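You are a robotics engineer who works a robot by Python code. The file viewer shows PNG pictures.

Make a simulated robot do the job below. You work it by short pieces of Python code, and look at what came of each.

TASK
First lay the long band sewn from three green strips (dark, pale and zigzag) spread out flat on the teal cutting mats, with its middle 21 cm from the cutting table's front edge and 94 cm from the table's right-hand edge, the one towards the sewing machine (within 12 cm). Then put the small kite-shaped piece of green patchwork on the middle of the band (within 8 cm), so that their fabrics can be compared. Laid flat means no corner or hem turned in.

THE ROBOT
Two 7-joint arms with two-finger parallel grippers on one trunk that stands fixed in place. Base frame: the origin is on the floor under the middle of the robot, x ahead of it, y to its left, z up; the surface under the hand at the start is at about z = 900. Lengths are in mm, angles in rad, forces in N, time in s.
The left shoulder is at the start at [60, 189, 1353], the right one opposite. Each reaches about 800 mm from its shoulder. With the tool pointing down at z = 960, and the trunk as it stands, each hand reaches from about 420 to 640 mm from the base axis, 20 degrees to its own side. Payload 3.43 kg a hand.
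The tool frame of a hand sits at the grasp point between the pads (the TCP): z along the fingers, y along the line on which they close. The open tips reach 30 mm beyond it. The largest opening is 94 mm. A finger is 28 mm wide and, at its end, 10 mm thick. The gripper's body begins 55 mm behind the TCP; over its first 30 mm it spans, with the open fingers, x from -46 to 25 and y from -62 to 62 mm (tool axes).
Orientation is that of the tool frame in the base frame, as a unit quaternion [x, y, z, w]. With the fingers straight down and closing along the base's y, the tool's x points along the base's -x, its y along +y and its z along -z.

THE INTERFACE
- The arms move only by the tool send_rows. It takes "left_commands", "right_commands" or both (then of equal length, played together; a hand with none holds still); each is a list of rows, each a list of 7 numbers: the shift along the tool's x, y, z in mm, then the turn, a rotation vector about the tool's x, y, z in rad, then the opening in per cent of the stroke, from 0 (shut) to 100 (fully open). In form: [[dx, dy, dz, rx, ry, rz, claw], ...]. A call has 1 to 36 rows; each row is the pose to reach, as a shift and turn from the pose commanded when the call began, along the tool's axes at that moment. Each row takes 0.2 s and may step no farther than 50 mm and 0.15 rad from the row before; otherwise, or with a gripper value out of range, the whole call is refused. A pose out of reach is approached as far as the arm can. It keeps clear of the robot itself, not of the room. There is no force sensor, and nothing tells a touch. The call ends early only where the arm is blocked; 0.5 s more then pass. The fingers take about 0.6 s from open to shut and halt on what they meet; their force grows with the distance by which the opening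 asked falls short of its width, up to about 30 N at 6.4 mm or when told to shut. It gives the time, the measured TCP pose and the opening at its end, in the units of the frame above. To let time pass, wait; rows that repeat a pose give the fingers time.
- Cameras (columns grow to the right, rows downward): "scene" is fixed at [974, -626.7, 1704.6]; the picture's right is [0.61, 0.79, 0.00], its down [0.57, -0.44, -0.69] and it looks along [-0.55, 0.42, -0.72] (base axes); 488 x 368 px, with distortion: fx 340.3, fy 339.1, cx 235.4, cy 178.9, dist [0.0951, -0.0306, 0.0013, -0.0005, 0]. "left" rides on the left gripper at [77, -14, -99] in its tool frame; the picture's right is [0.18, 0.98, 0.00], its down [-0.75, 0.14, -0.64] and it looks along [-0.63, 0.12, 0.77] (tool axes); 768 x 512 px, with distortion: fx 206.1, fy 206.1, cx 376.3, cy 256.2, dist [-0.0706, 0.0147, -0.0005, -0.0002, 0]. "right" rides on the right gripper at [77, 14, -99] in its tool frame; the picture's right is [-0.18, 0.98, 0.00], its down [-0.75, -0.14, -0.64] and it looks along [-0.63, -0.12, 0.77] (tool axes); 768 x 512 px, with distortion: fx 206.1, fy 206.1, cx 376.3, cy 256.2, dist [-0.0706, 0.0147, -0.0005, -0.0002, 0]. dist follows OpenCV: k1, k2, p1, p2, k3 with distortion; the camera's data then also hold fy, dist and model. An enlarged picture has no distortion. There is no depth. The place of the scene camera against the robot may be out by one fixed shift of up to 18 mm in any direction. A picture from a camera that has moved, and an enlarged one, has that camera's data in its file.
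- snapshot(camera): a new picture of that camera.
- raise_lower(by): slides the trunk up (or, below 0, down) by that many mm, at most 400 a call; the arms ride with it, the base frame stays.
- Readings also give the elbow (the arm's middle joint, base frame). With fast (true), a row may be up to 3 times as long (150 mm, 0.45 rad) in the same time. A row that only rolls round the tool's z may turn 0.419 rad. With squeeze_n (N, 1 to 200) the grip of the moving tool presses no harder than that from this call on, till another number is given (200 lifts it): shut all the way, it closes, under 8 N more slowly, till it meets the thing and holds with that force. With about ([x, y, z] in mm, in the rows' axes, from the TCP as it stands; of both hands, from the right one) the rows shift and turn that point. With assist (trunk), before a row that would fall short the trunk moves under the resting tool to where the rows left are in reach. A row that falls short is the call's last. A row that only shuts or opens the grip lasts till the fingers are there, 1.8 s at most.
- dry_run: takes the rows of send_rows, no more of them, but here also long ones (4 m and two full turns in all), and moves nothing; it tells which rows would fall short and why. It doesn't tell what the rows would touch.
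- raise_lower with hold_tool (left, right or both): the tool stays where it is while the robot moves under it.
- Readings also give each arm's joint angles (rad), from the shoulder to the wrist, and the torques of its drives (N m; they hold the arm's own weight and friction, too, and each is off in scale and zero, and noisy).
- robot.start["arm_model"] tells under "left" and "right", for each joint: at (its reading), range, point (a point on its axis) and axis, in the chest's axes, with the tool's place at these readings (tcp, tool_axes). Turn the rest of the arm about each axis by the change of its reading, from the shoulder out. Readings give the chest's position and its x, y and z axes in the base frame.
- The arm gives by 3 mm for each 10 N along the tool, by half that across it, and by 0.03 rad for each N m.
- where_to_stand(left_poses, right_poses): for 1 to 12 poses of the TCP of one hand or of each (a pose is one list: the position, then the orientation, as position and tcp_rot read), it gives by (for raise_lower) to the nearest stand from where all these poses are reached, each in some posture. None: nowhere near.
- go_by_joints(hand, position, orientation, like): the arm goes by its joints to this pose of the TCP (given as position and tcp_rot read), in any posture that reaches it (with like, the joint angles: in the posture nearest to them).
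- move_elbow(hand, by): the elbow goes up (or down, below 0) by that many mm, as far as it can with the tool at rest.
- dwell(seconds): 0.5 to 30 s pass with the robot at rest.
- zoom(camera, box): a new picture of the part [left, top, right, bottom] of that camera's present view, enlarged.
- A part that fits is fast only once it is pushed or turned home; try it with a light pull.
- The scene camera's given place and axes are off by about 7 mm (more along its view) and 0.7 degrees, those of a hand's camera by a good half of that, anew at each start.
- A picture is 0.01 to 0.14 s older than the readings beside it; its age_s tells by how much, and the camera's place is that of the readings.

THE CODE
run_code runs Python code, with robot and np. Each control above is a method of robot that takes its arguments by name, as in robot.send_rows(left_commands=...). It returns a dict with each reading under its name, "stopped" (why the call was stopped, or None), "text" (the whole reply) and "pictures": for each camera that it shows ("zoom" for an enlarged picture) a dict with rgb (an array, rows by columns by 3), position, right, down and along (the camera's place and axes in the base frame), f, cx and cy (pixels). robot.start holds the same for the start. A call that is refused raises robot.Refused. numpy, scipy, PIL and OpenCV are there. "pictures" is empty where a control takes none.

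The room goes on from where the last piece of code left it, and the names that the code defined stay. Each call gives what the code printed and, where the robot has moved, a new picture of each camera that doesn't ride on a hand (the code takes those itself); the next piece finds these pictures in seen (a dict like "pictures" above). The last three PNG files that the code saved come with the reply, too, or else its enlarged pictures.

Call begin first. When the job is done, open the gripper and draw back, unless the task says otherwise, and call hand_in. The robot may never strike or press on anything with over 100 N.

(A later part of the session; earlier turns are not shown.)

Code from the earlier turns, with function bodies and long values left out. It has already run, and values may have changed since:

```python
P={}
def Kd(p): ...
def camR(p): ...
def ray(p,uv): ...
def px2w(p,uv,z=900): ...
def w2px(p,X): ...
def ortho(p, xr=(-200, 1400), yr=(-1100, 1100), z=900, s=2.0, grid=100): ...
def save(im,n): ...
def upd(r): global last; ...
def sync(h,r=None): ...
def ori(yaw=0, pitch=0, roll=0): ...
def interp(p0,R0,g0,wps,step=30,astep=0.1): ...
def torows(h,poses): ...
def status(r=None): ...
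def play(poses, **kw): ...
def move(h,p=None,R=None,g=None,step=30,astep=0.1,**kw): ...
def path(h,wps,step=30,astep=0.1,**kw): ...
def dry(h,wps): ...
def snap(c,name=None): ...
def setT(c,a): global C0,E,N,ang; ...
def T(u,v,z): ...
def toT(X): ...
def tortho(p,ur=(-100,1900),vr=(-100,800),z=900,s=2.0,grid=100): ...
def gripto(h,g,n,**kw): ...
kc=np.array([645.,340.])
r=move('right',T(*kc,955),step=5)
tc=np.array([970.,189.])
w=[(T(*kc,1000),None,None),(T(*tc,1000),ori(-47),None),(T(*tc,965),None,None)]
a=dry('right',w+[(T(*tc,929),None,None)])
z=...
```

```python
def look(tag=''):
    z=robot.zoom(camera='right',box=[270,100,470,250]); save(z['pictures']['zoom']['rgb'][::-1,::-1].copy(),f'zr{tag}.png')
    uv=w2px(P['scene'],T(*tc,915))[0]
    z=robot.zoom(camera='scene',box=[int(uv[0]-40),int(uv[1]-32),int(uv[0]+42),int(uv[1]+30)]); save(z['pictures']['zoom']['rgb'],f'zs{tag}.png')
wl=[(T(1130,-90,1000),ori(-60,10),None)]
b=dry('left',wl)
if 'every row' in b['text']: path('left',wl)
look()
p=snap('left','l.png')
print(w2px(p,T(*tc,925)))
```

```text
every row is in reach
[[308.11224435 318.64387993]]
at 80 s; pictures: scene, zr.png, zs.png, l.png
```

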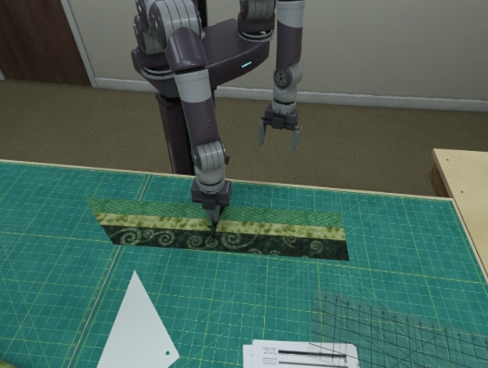

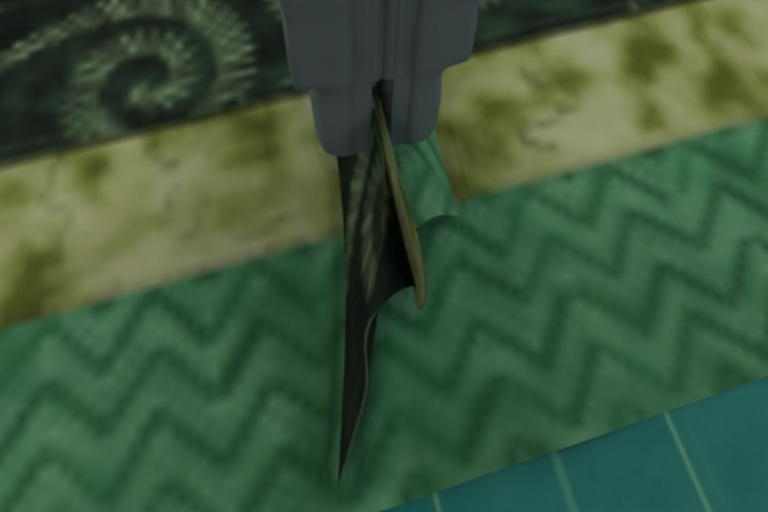

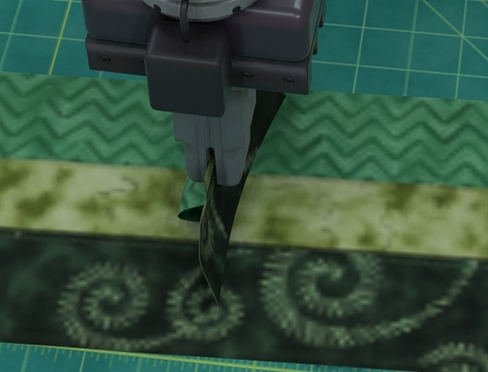

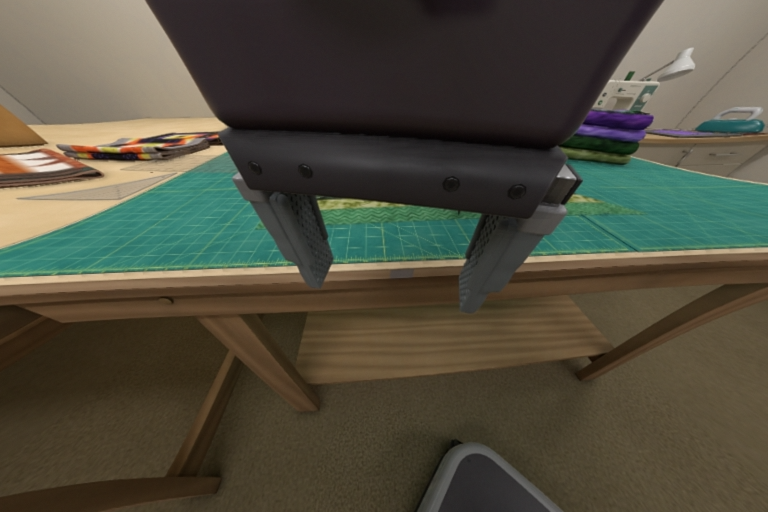

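```python
path('left',[(T(1280,-40,1080),ori(-70,0),None)])
move('right',T(tc[0]+8,tc[1],956),step=3)
status(); look()
```

```text
left [ 542.7   67.3 1080.8] cmd [ 543.4   66.8 1080. ] z [ 0. -0. -1.] y [0.94 0.34 0.  ] dR 0.005 w 93.7 q [-0.244, 0.991, -0.211, 1.522, 0.005, 0.833, -0.979]
right [ 491.2 -307.5  955.8] cmd [ 491.2 -308.5  956. ] z [ 0.  0. -1.] y [0.73 0.69 0.  ] dR 0.007 w 2.5 q [0.267, 0.897, 0.328, 1.428, 0.002, 0.482, 0.548]
chest [3.9, -0.3, 1265.6] t 83.2
at 83 s; pictures: scene, zr.png, zs.png
```

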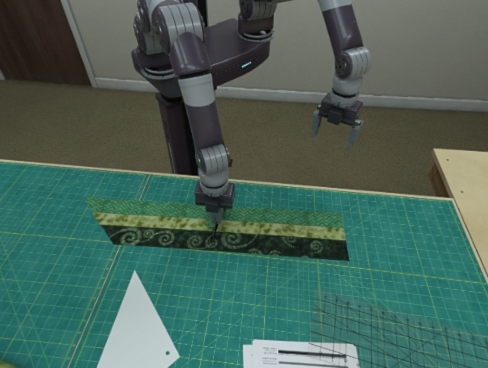

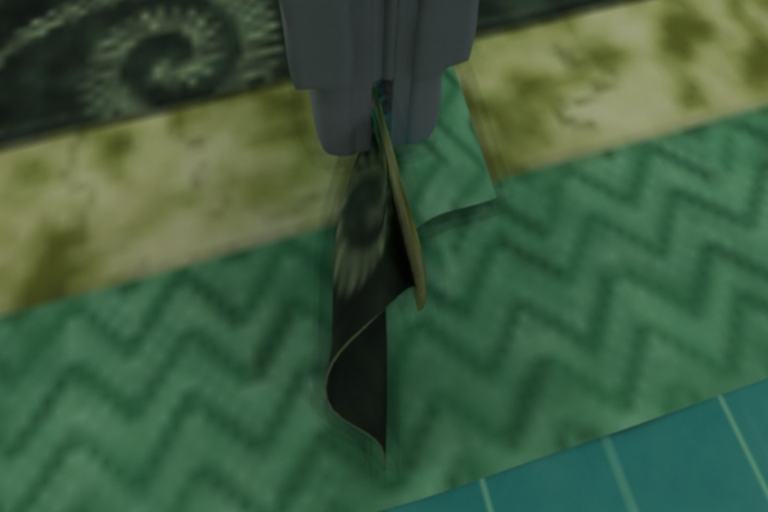

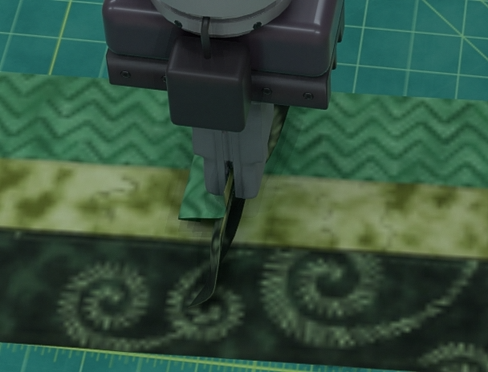

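```python
move('right',T(tc[0]+8,tc[1],972),step=4)
move('right',T(tc[0]+14,tc[1],967),step=4)
move('right',T(tc[0]+2,tc[1],961),step=3)
status(); look()
```

```text
left [ 542.7   67.2 1080.8] cmd [ 543.4   66.8 1080. ] z [ 0. -0. -1.] y [0.94 0.34 0.  ] dR 0.005 w 93.7 q [-0.244, 0.991, -0.211, 1.522, 0.005, 0.833, -0.979]
right [ 486.3 -310.8  961.3] cmd [ 486.9 -312.8  961. ] z [ 0.  0. -1.] y [0.73 0.68 0.  ] dR 0.005 w 2.5 q [0.279, 0.88, 0.333, 1.442, 0.003, 0.48, 0.536]
chest [3.9, -0.4, 1265.6] t 86.6
at 87 s; pictures: scene, zr.png, zs.png
```

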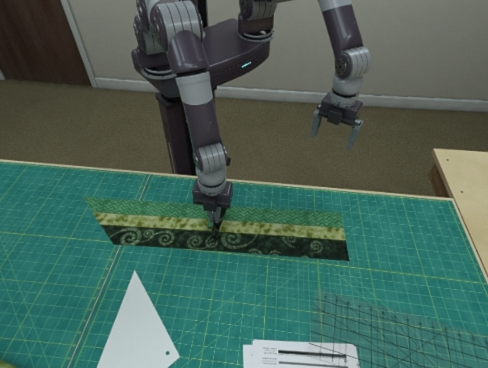

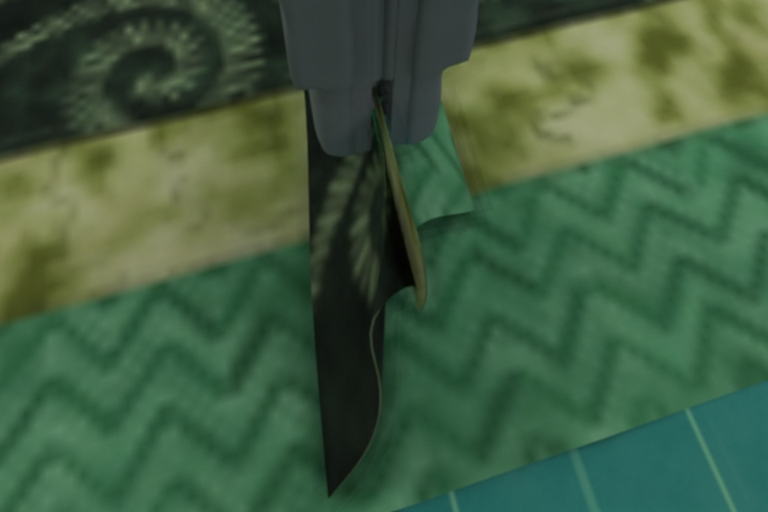

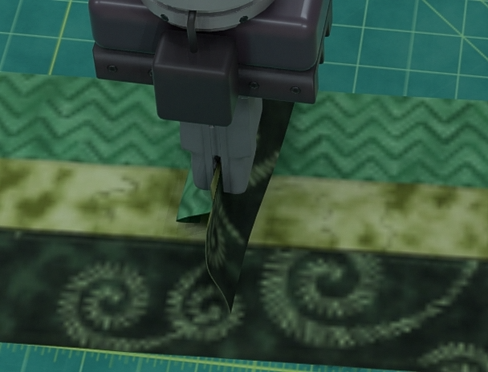

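```python
move('right',T(tc[0]-3,tc[1],951),step=3)
status(); look()
```

```text
left [ 542.7   67.2 1080.8] cmd [ 543.4   66.8 1080. ] z [ 0. -0. -1.] y [0.94 0.34 0.  ] dR 0.005 w 93.7 q [-0.244, 0.991, -0.211, 1.522, 0.005, 0.833, -0.979]
right [ 483.3 -315.   951.3] cmd [ 483.4 -316.3  951. ] z [ 0.  0. -1.] y [0.73 0.68 0.  ] dR 0.005 w 2.5 q [0.29, 0.899, 0.344, 1.435, 0.003, 0.459, 0.525]
chest [3.9, -0.4, 1265.6] t 87.7
at 88 s; pictures: scene, zr.png, zs.png
```

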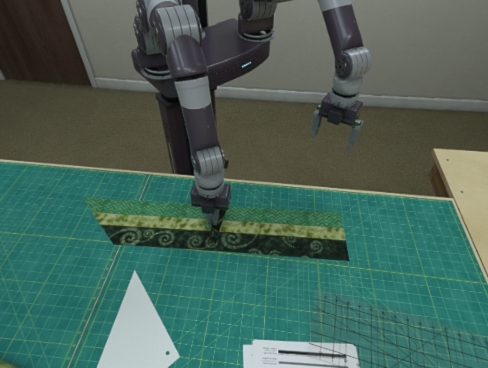

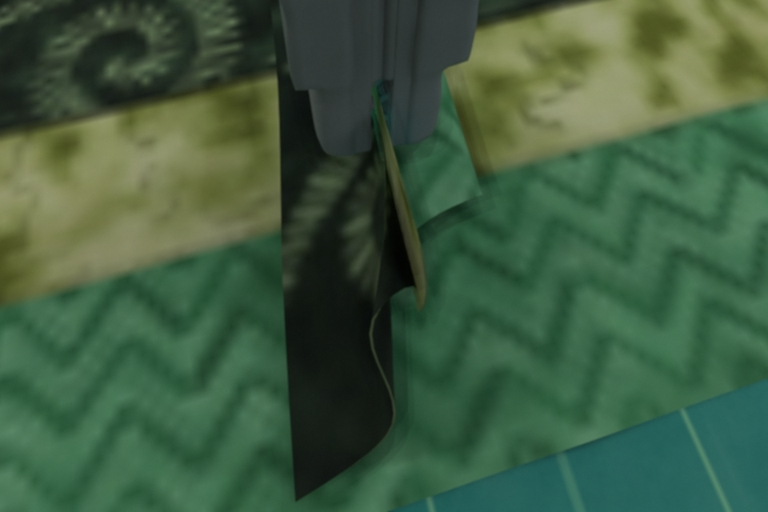

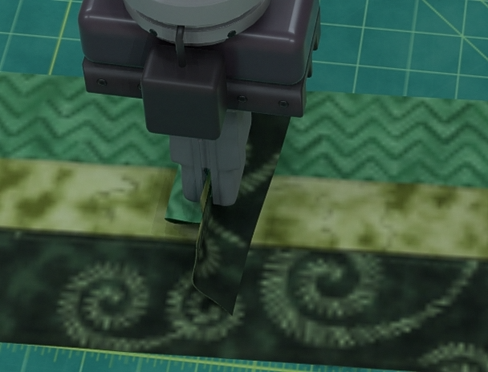

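```python
for z in [944,939,936,935]:
    r=move('right',T(tc[0]-3,tc[1],z),step=3)
    print(z,r['right_position'],r['right_joint torques'],r['right_grip_width'])
r=gripto('right',45,9); print(r['right_position'],r['right_joint torques'],r['right_grip_width'])
def look(tag=''):
    z=robot.zoom(camera='right',box=[220,80,520,305]); save(z['pictures']['zoom']['rgb'][::-1,::-1].copy(),f'zr{tag}.png')
    uv=w2px(P['scene'],T(*tc,915))[0]
    z=robot.zoom(camera='scene',box=[int(uv[0]-48),int(uv[1]-36),int(uv[0]+48),int(uv[1]+36)]); save(z['pictures']['zoom']['rgb'],f'zs{tag}.png')
look()
```

```text
944 [482.7, -313.9, 944.2] [-0.11, -15.01, -7.85, -2.6, -0.07, -0.04, -0.05] 2.5
939 [484.1, -315.2, 941.5] [-0.79, -13.28, -6.66, -2.1, -0.04, -0.02, -0.02] 2.5
936 [485.8, -313.2, 939.3] [0.28, -10.87, -4.83, -0.5, -0.05, 0.5, -0.11] 2.5
935 [481.9, -315.7, 935.2] [-0.45, -14.02, -7.82, -2.67, -0.07, 0.2, 0.02] 2.5
[482.9, -314.6, 935.0] [0.04, -14.59, -7.87, -3.01, 0.02, 0.03, -0.08] 41.9
at 93 s; pictures: scene, zr.png, zs.png
```

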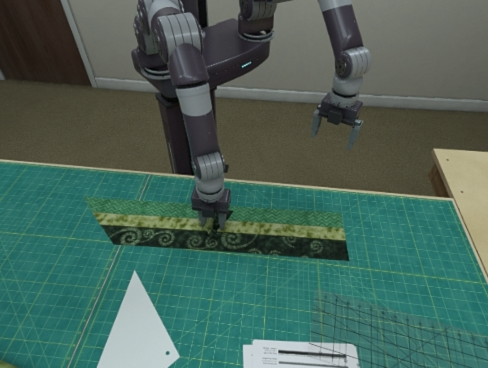

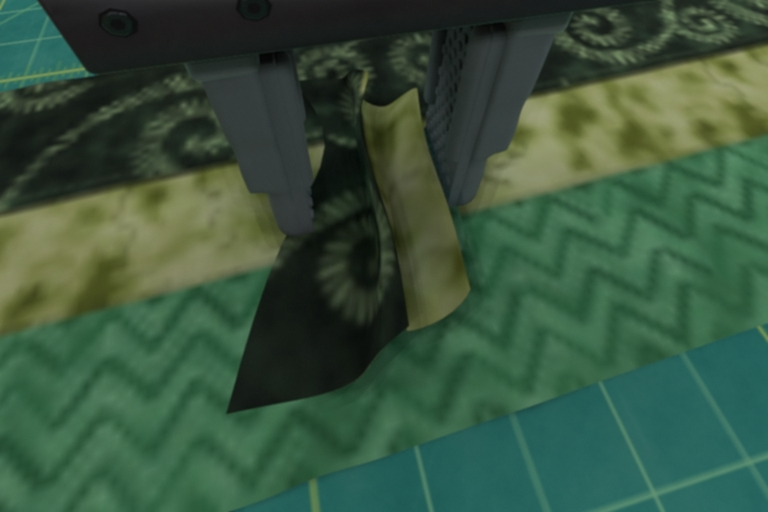

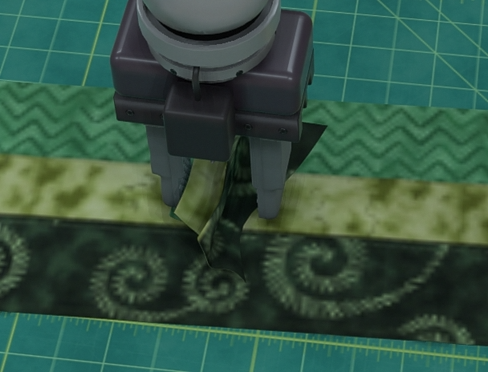

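```python
r=gripto('right',70,5)
look('a')
move('right',T(tc[0]-3,tc[1],990),step=6)
r=gripto('right',100,2)
move('right',T(tc[0]-3,tc[1]-30,1000),step=15)
status(); look()
```

```text
left [ 542.    67.2 1080.6] cmd [ 543.4   66.8 1080. ] z [ 0. -0. -1.] y [0.94 0.34 0.  ] dR 0.005 w 93.7 q [-0.244, 1.004, -0.206, 1.518, 0.005, 0.819, -0.981]
right [ 461.4 -293.  1000.5] cmd [ 462.2 -295.  1000. ] z [ 0.  0. -1.] y [0.73 0.68 0.  ] dR 0.001 w 93.9 q [0.255, 0.728, 0.361, 1.597, 0.002, 0.454, 0.562]
chest [2.7, -1.2, 1273.1] t 98.2
at 98 s; pictures: scene, zsa.png, zr.png, zs.png
```

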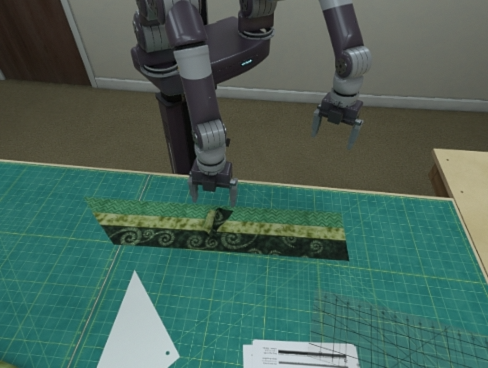

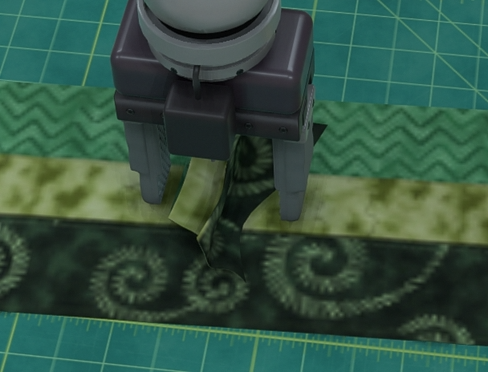

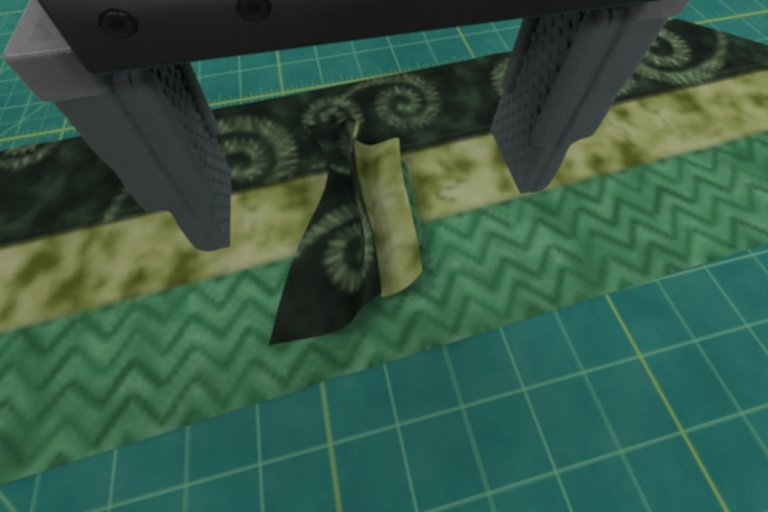

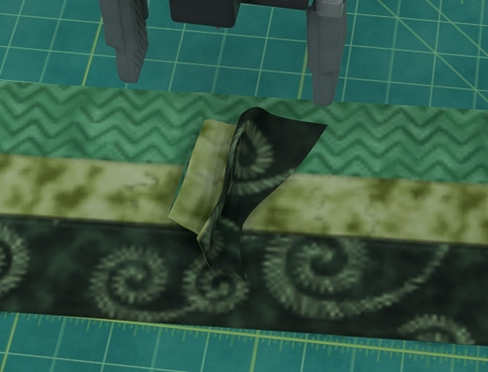

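```python
def zoomat(cam,X,half=60,name=None):
    p=snap(cam); uv=w2px(p,X)[0]
    H,W=p['rgb'].shape[:2]
    hh=half*H/W
    b=[int(max(0,uv[0]-half)),int(max(0,uv[1]-hh)),int(min(W,uv[0]+half)),int(min(H,uv[1]+hh))]
    z=robot.zoom(camera=cam,box=b)['pictures']['zoom']
    if name: save(z['rgb'] if cam=='scene' else z['rgb'][::-1,::-1].copy(),name)
    return z
zA=zoomat('right',T(968,189,912),90,'a.png')
w=[(T(860,185,1000),ori(20,10),None)]
a=dry('right',w)
if 'every row' in a['text']:
    path('right',w,astep=0.13)
    zB=zoomat('right',T(968,189,912),75,'b.png')
wl=[(T(1050,-30,1040),ori(-50,30),None),(T(985,10,985),ori(-48,45),None)]
b=dry('left',wl)
```

```text
every row is in reach
left hand would fall short: row 2 (row 2: joint 3, 5 at its end (1 is at the shoulder); short by 35.0 mm and 0.105 rad; another posture of the arm reaches the last pose; with assist the robot looks for a place from which the rows are in reach)
at 101 s; pictures: scene, a.png, b.png
```

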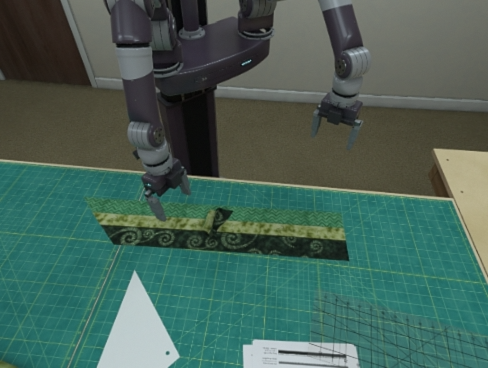

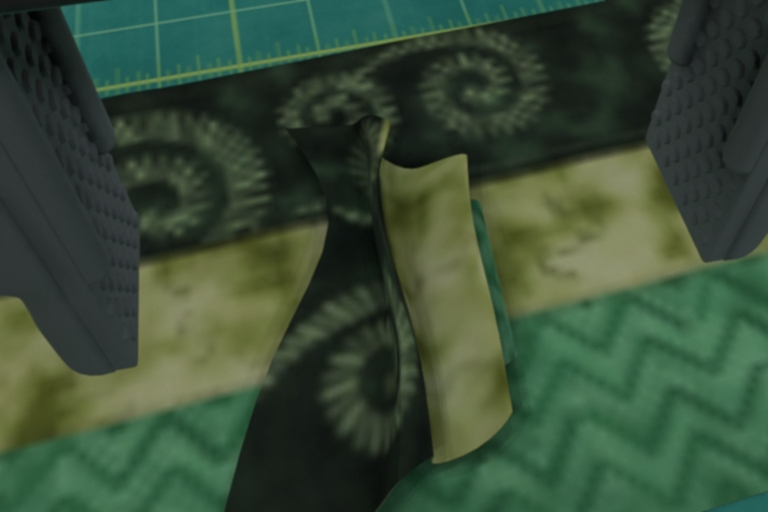

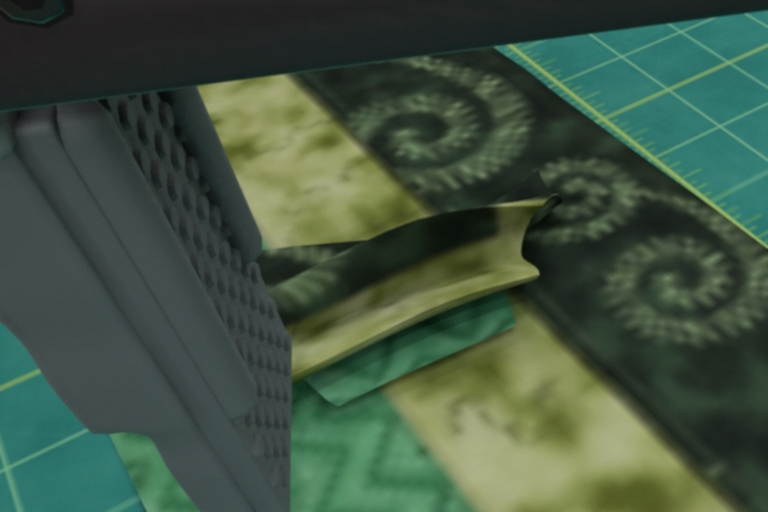

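```python
def unrot(p,uv): 
    H,W=p['rgb'].shape[:2]; return [W-1-uv[0],H-1-uv[1]]
def tri(p1,uv1,p2,uv2):
    o1,o2=np.array(p1['position']),np.array(p2['position']); d1,d2=ray(p1,uv1)[0],ray(p2,uv2)[0]
    t=np.linalg.lstsq(np.c_[d1,-d2],o2-o1,rcond=None)[0]
    a,b=o1+t[0]*d1,o2+t[1]*d2; m=(a+b)/2
    return np.round(np.r_[toT(m)[0],m[2],np.linalg.norm(a-b)],1)
for n,a,b in [('zig far',(480,200),(515,326)),('zig near',(515,360),(338,405)),('pale far',(467,154),(539,274)),('ridge far',(385,120),(560,200)),('dark far',(287,129),(538,171))]:
    print(n,tri(zA,unrot(zA,a),zB,unrot(zB,b)))
w=[(T(968,200,1010),ori(-47,0),None)]
path('right',w,astep=0.13)
zC=zoomat('right',T(972,185,908),110,'c.png')
save(tortho(zC,ur=(900,1050),vr=(100,280),z=904,s=0.2,grid=10),'co.png')
```

```text
zig far [937.6 205.5 899.3   1.5]
zig near [941.5 160.2 898.6   2.7]
pale far [939.5 214.4 909.9   2. ]
ridge far [959.1 232.5 909.6   4.1]
dark far [986.7 242.8 898.    1.4]
at 103 s; pictures: scene, c.png, co.png
```

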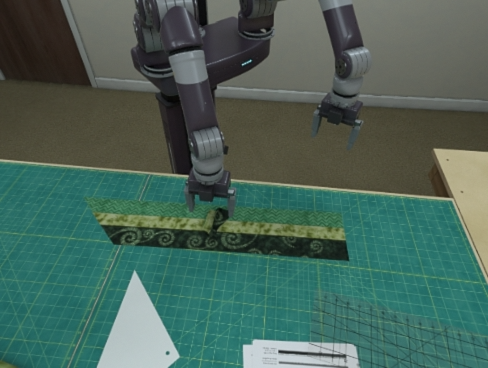

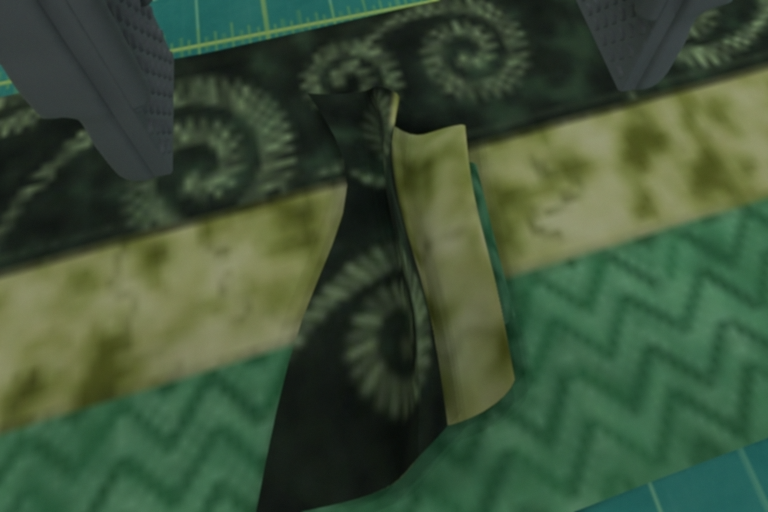

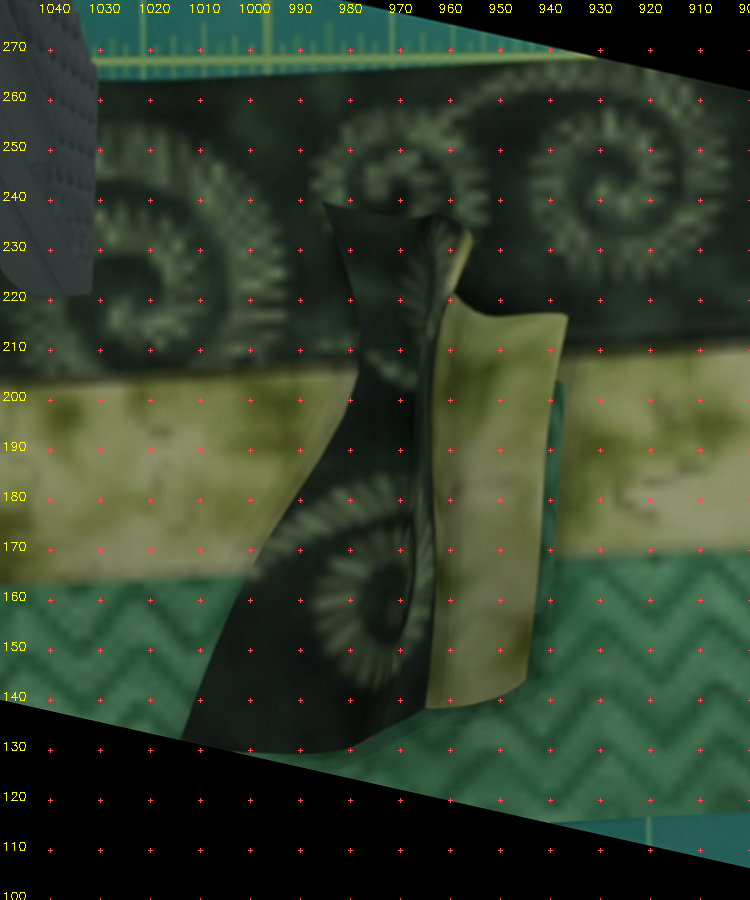

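```python
w=[(T(1040,150,1000),ori(-115,0),None)]
a=dry('right',w)
if 'every row' in a['text']:
    path('right',w,astep=0.13)
    zD=zoomat('right',T(975,185,908),75,'d.png')
w=[(T(985,70,985),ori(-50,12),None)]
a=dry('right',w)
if 'every row' in a['text']:
    path('right',w,astep=0.13)
    zE=zoomat('right',T(975,165,908),60,'e.png')
zS=zoomat('scene',T(975,185,908),32,'s.png')
```

```text
every row is in reach
every row is in reach
at 109 s; pictures: scene, d.png, e.png, s.png
```

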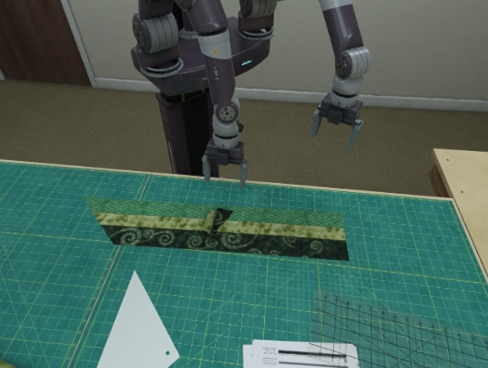

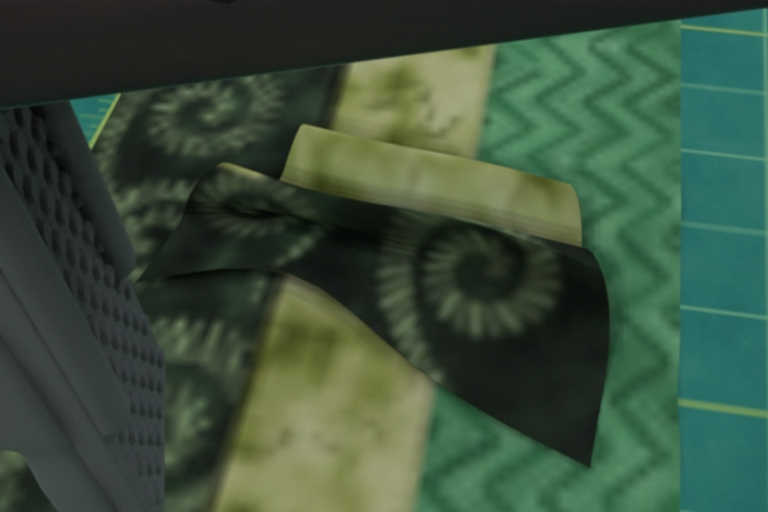

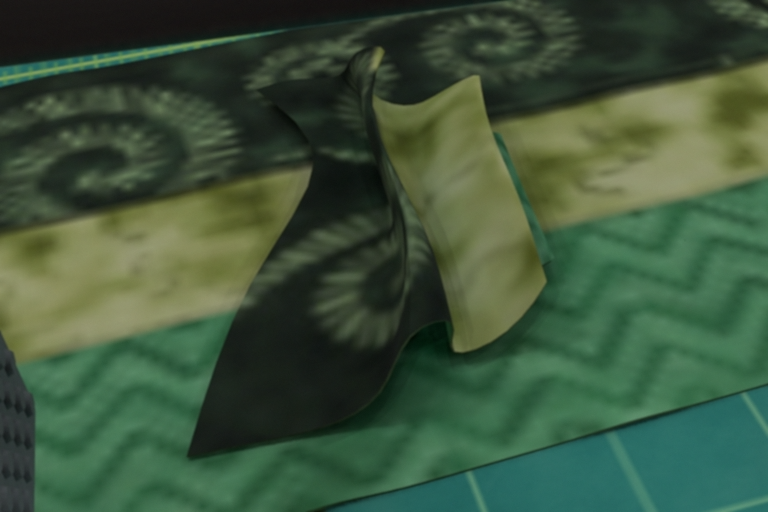

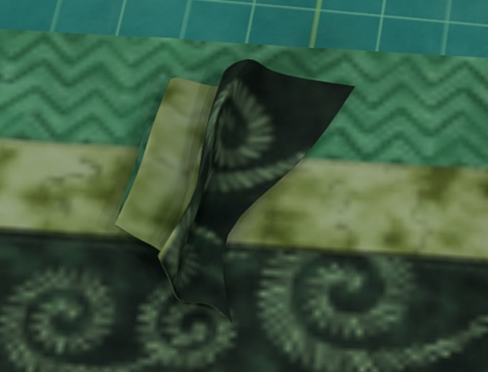

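```python
gc=np.array([967.,183.])
path('right',[(T(gc[0],150,990),ori(-47,0),30),(T(*gc,975),None,None),(T(*gc,958),None,None)],step=15)
status()
zoomat('right',T(*gc,915),90,'a.png')
move('right',T(*gc,940),step=4)
status()
zoomat('right',T(*gc,912),90,'b.png'); zoomat('scene',T(975,185,912),36,'s.png')
```

```text
left [ 542.    67.1 1080.8] cmd [ 543.4   66.8 1080. ] z [ 0. -0. -1.] y [0.94 0.34 0.  ] dR 0.005 w 93.7 q [-0.244, 1.002, -0.206, 1.52, 0.005, 0.819, -0.979]
right [ 478.1 -310.6  957.8] cmd [ 479.1 -312.   958. ] z [ 0. -0. -1.] y [ 0.73  0.68 -0.  ] dR 0.004 w 27.8 q [0.281, 1.026, 0.056, 1.648, -0.003, 0.407, 0.546]
chest [4.1, -0.9, 1272.1] t 111.9
left [ 542.1   67.  1080.8] cmd [ 543.4   66.8 1080. ] z [ 0. -0. -1.] y [0.94 0.34 0.  ] dR 0.005 w 93.7 q [-0.244, 1.002, -0.206, 1.52, 0.005, 0.819, -0.979]
right [ 478.2 -310.4  940.7] cmd [ 479.1 -312.   940. ] z [ 0. -0. -1.] y [ 0.73  0.68 -0.  ] dR 0.004 w 27.8 q [0.281, 1.07, 0.066, 1.62, -0.003, 0.382, 0.546]
chest [4.3, -1.1, 1272.1] t 113.1
at 113 s; pictures: scene, a.png, b.png, s.png
```

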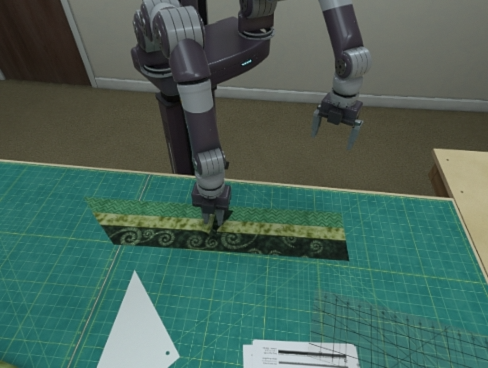

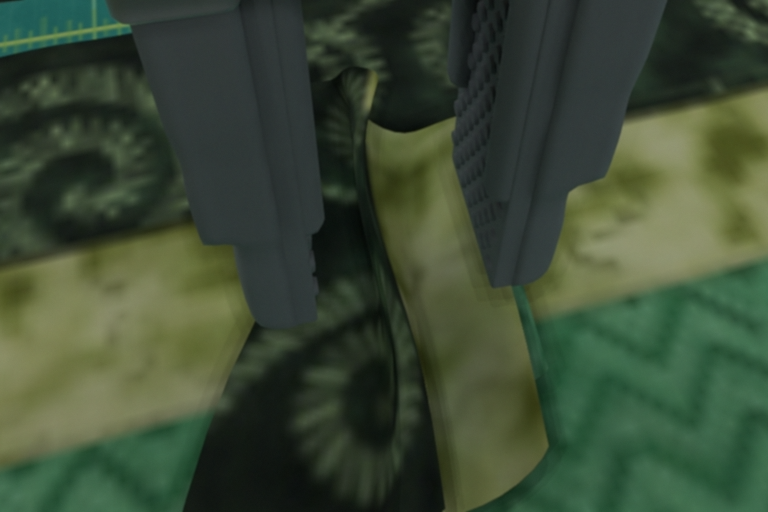

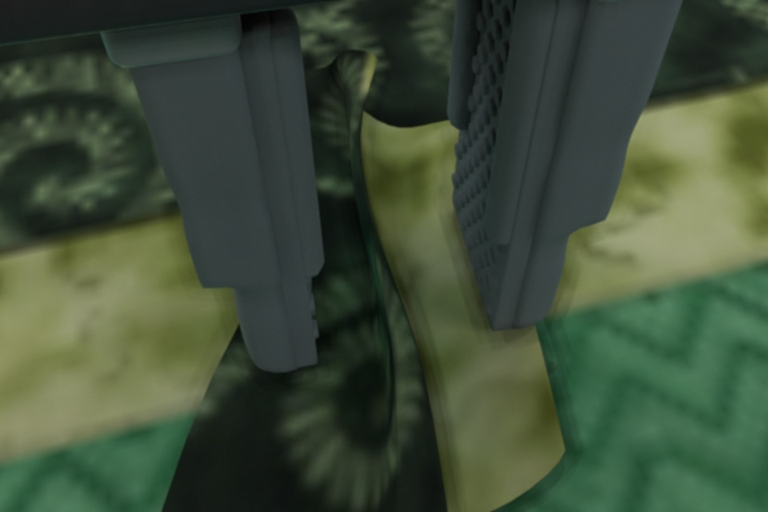

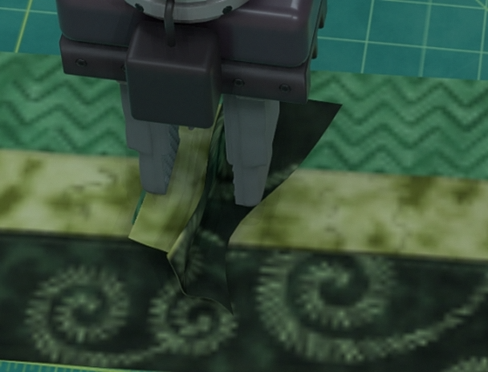

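```python
move('right',T(gc[0]+1,gc[1],939))
r=gripto('right',0,6); r=gripto('right',0,2); print(r['right_position'],r['right_joint torques'],r['right_grip_width'])
zoomat('right',T(*gc,912),90,'a.png')
r=move('right',T(gc[0]+1,gc[1],975),step=5); print(r['right_position'],r['right_grip_width'])
zoomat('right',T(*gc,925),90,'b.png'); zoomat('scene',T(975,185,925),36,'s.png')
```

```text
[479.1, -309.6, 938.9] [-0.2, -15.0, -7.73, -2.54, 0.02, 0.0, -0.05] 2.0
[478.3, -309.7, 975.5] 2.0
at 119 s; pictures: scene, a.png, b.png, s.png
```

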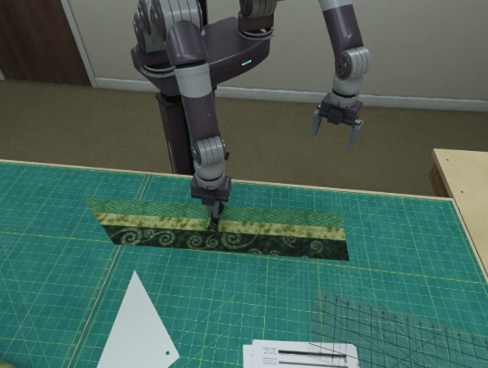

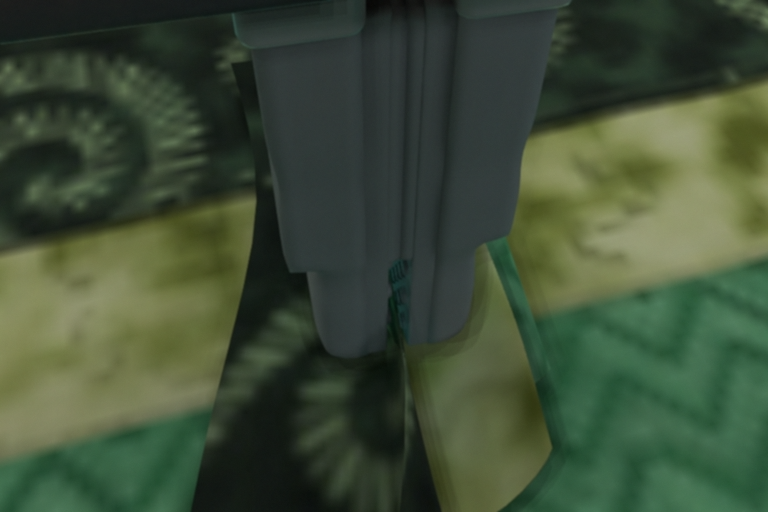

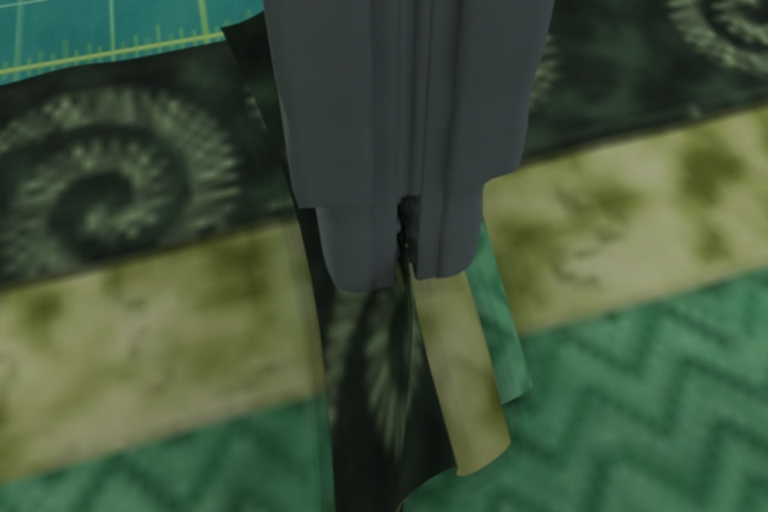

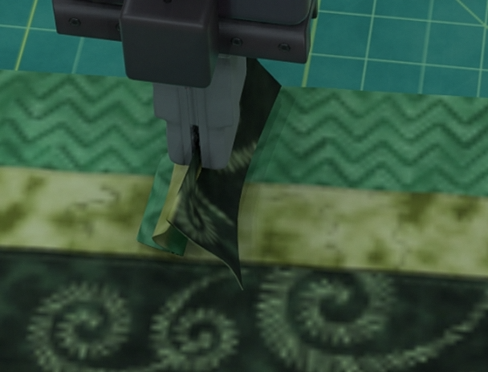

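```python
r=move('right',T(gc[0]+1,gc[1],1060),step=8); print(r['right_position'],r['right_grip_width'])
zoomat('right',T(*gc,990),90,'b.png'); zoomat('scene',T(975,185,990),45,'s.png')
wl=[(T(1220,60,1080),ori(-90,15),None)]
b=dry('left',wl)
if 'every row' in b['text']: path('left',wl)
snap('left','l.png')
```

```text
[479.7, -310.4, 1059.0] 2.0
every row is in reach
at 123 s; pictures: scene, b.png, s.png, l.png
```

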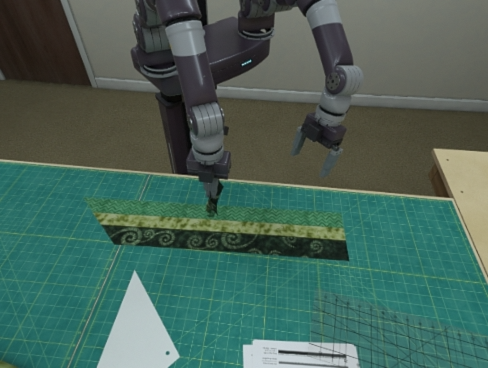

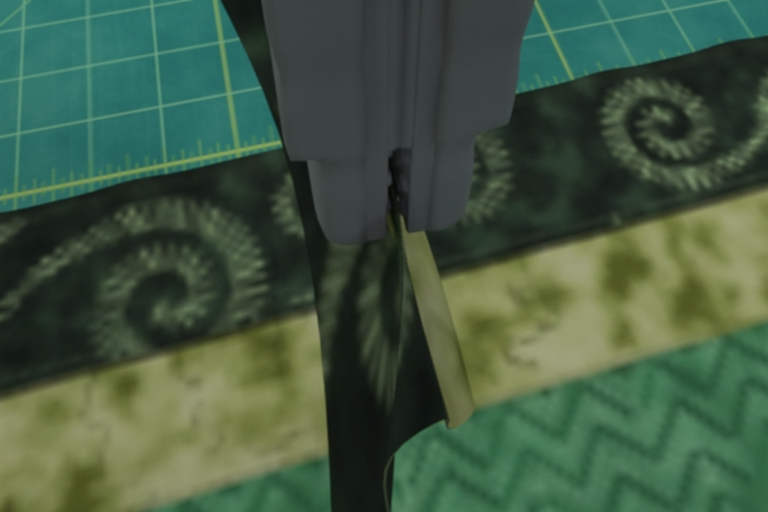

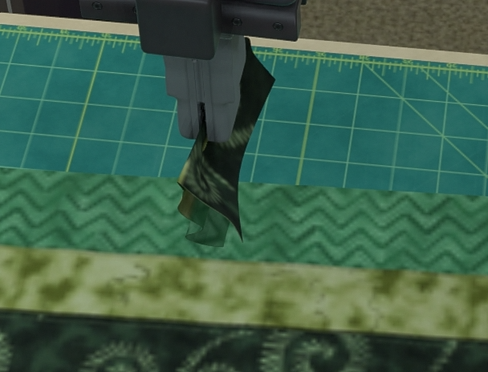

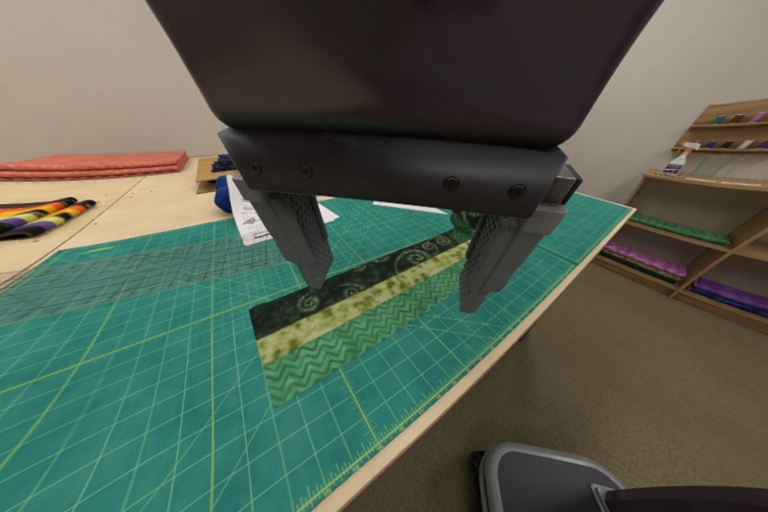

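```python
wr=[(T(968,150,1200),ori(-60,0),None)]
a=dry('right',wr)
for wl in ([([500,0,1150],ori(-70,45),None)],[([480,20,1180],ori(-60,40),None)],[([520,0,1200],ori(-50,40),None)]):
    b=dry('left',wl)
    if 'every row' in b['text']: break
if 'every row' in a['text'] and 'every row' in b['text']:
    path('right',wr,step=15); path('left',wl); status()
    snap('left','l.png')
    zL=zoomat('left',T(968,150,1135),70,'lz.png')
    zoomat('scene',T(968,150,1135),45,'s.png')
```

```text
every row is in reach
every row is in reach
left [ 500.     1.5 1149.9] cmd [ 500.    0. 1150.] z [ 0.25 -0.66 -0.7 ] y [0.94 0.35 0.  ] dR 0.010 w 93.7 q [-0.131, 0.654, -0.028, 1.958, 1.433, 0.684, -2.321]
right [ 454.8 -285.9 1200.1] cmd [ 456.6 -288.  1200. ] z [ 0.   -0.01 -1.  ] y [ 0.87  0.5  -0.  ] dR 0.006 w 2.0 q [0.237, 0.485, -0.079, 1.82, -0.005, 0.909, 0.812]
chest [2.2, -0.7, 1272.1] t 127.5
at 128 s; pictures: scene, l.png, lz.png, s.png
```

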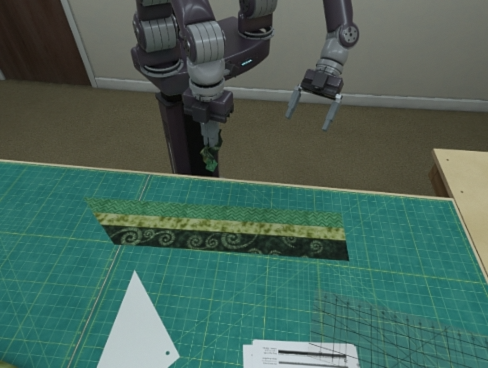

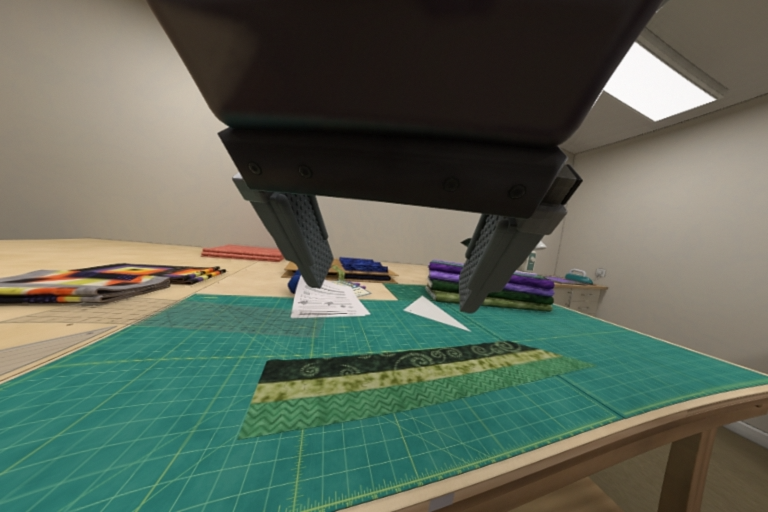

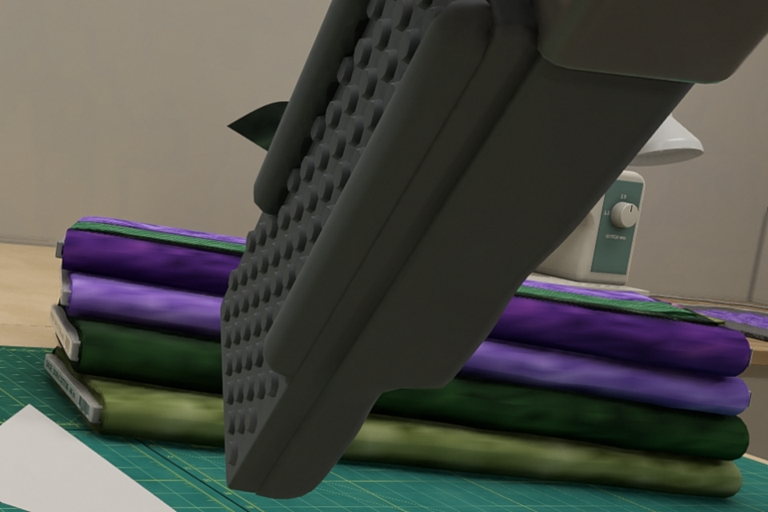

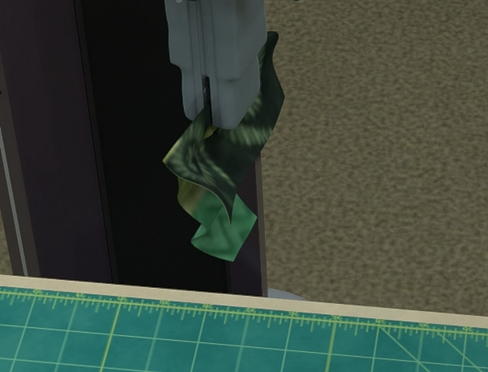

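```python
wl=[([480,-20,1150],ori(-90,47),None)]
wr=[(T(968,150,1200),ori(-85,0),None)]
b=dry('left',wl)
if 'every row' in b['text']:
    path('right',wr); path('left',wl); status()
    snap('left','l.png')
    zL=zoomat('left',T(968,150,1135),64,'lz.png')
    zoomat('scene',T(968,150,1135),45,'s.png')
```

```text
every row is in reach
left [ 480.7  -19.  1148.7] cmd [ 480.  -20. 1150.] z [ 0.   -0.73 -0.68] y [ 1. -0.  0.] dR 0.004 w 93.7 q [-0.138, 0.74, -0.049, 1.831, 1.168, 0.909, -2.334]
right [ 456.4 -285.9 1200.3] cmd [ 456.6 -288.  1200. ] z [ 0. -0. -1.] y [1.   0.09 0.  ] dR 0.003 w 2.0 q [0.241, 0.482, -0.068, 1.815, 0.0, 0.909, 1.243]
chest [2.6, -1.0, 1272.1] t 130.3
at 130 s; pictures: scene, l.png, lz.png, s.png
```

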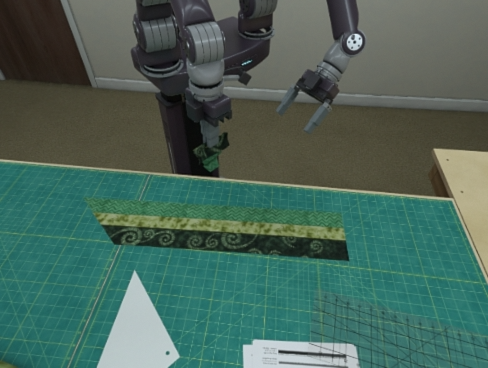

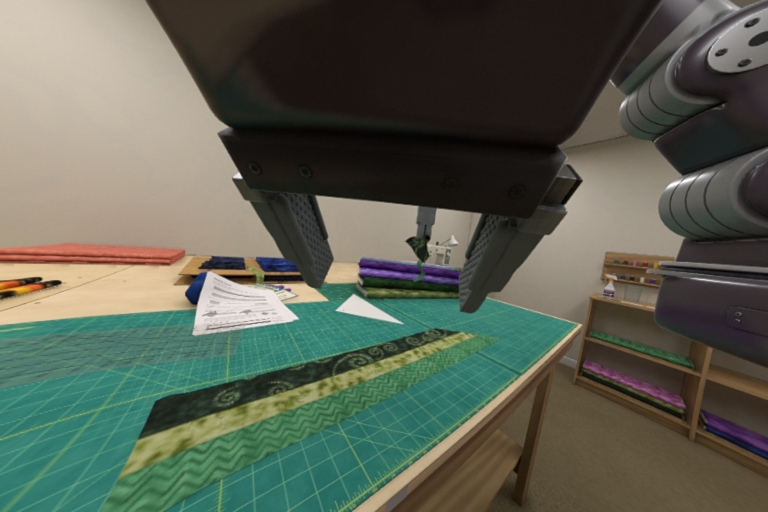

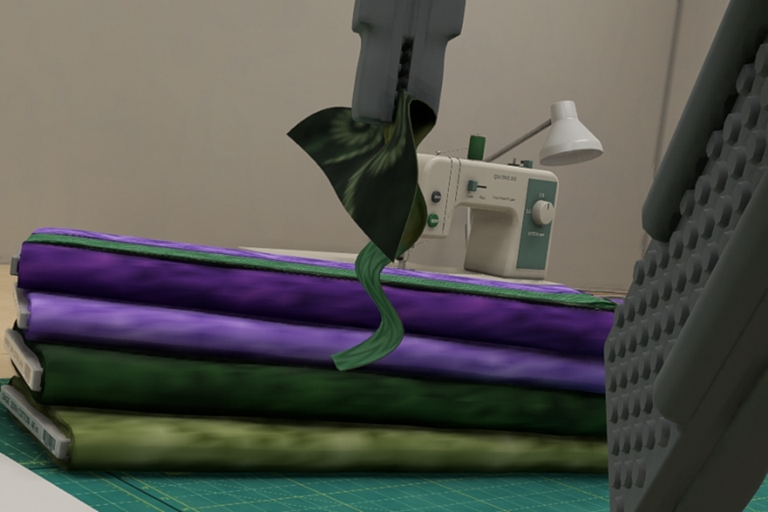

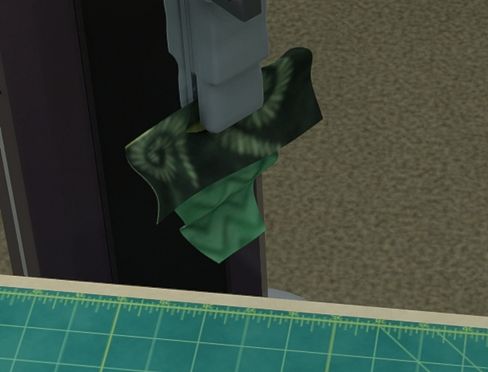

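```python
path('right',[(T(835,190,1120),ori(-47,0),None),(T(835,190,1025),None,None)],step=18)
for wl in ([(T(1090,-30,1040),ori(-65,40),None)],[(T(1130,-30,1060),ori(-70,35),None)]):
    b=dry('left',wl)
    if 'every row' in b['text']:
        path('left',wl); break
status()
snap('left','l.png')
zoomat('left',T(860,190,950),64,'lz.png'); zoomat('scene',T(860,190,950),45,'s.png')
```

```text
every row is in reach
left [ 416.2  -75.8 1039.1] cmd [ 415.9  -74.3 1040. ] z [ 0.27 -0.59 -0.76] y [0.91 0.42 0.  ] dR 0.006 w 93.7 q [-0.443, 0.681, 0.293, 2.0, 2.299, 0.585, -2.951]
right [ 390.7 -408.9 1023.9] cmd [ 390.6 -410.2 1025. ] z [ 0.  0. -1.] y [0.74 0.68 0.  ] dR 0.007 w 2.0 q [0.588, 0.733, 0.155, 1.831, 0.003, 0.419, 0.234]
chest [2.4, -2.8, 1272.3] t 135.3
at 136 s; pictures: scene, l.png, lz.png, s.png
```

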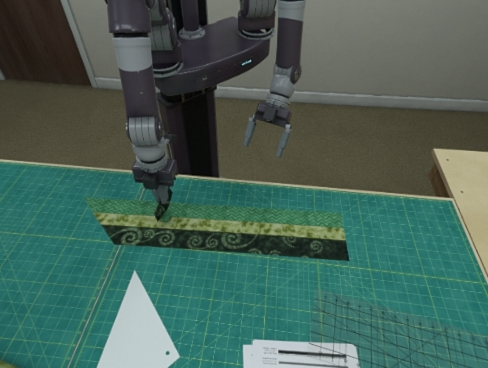

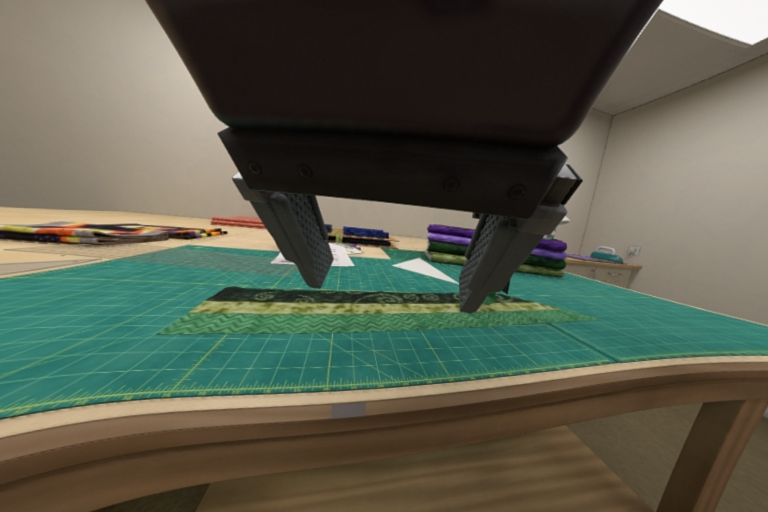

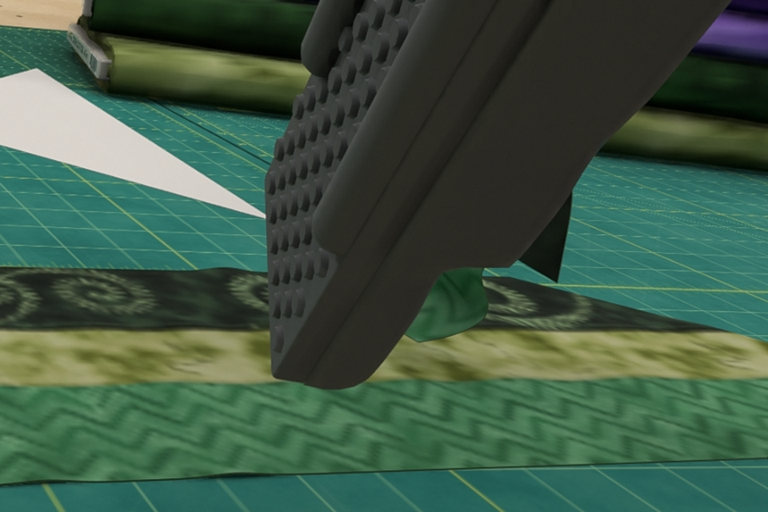

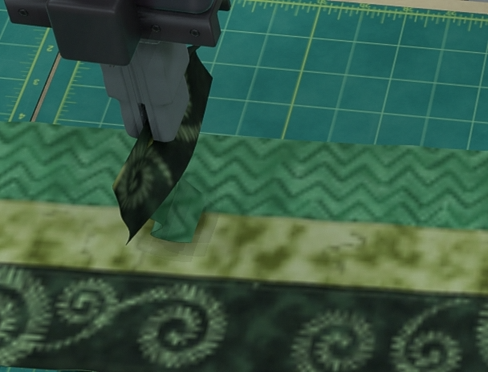

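```python
for wl in ([(T(1010,-30,1040),ori(-66,38),None)],[(T(1030,-20,1045),ori(-70,35),None)],[(T(1060,-10,1050),ori(-75,35),None)]):
    b=dry('left',wl)
    if 'every row' in b['text']:
        path('left',wl); break
zoomat('left',T(870,190,945),64,'lz0.png')
path('right',[(T(835,190,1011),None,None),(T(855,190,1004),None,None),(T(885,190,998),None,None)],step=5)
status()
zoomat('left',T(870,190,945),64,'lz.png'); zoomat('scene',T(870,190,945),45,'s.png')
```

```text
every row is in reach
left [ 360.4 -130.9 1039.3] cmd [ 359.2 -130.8 1040. ] z [ 0.26 -0.56 -0.79] y [0.91 0.41 0.01] dR 0.009 w 93.7 q [-0.691, 0.628, 0.367, 2.004, 2.59, 0.543, -3.033]
right [ 426.2 -375.2  999.2] cmd [ 426.  -374.9  998. ] z [ 0.  0. -1.] y [0.73 0.68 0.  ] dR 0.005 w 2.0 q [0.468, 0.834, 0.168, 1.742, 0.0, 0.394, 0.358]
chest [1.9, -2.2, 1276.9] t 140.2
at 140 s; pictures: scene, lz0.png, lz.png, s.png
```

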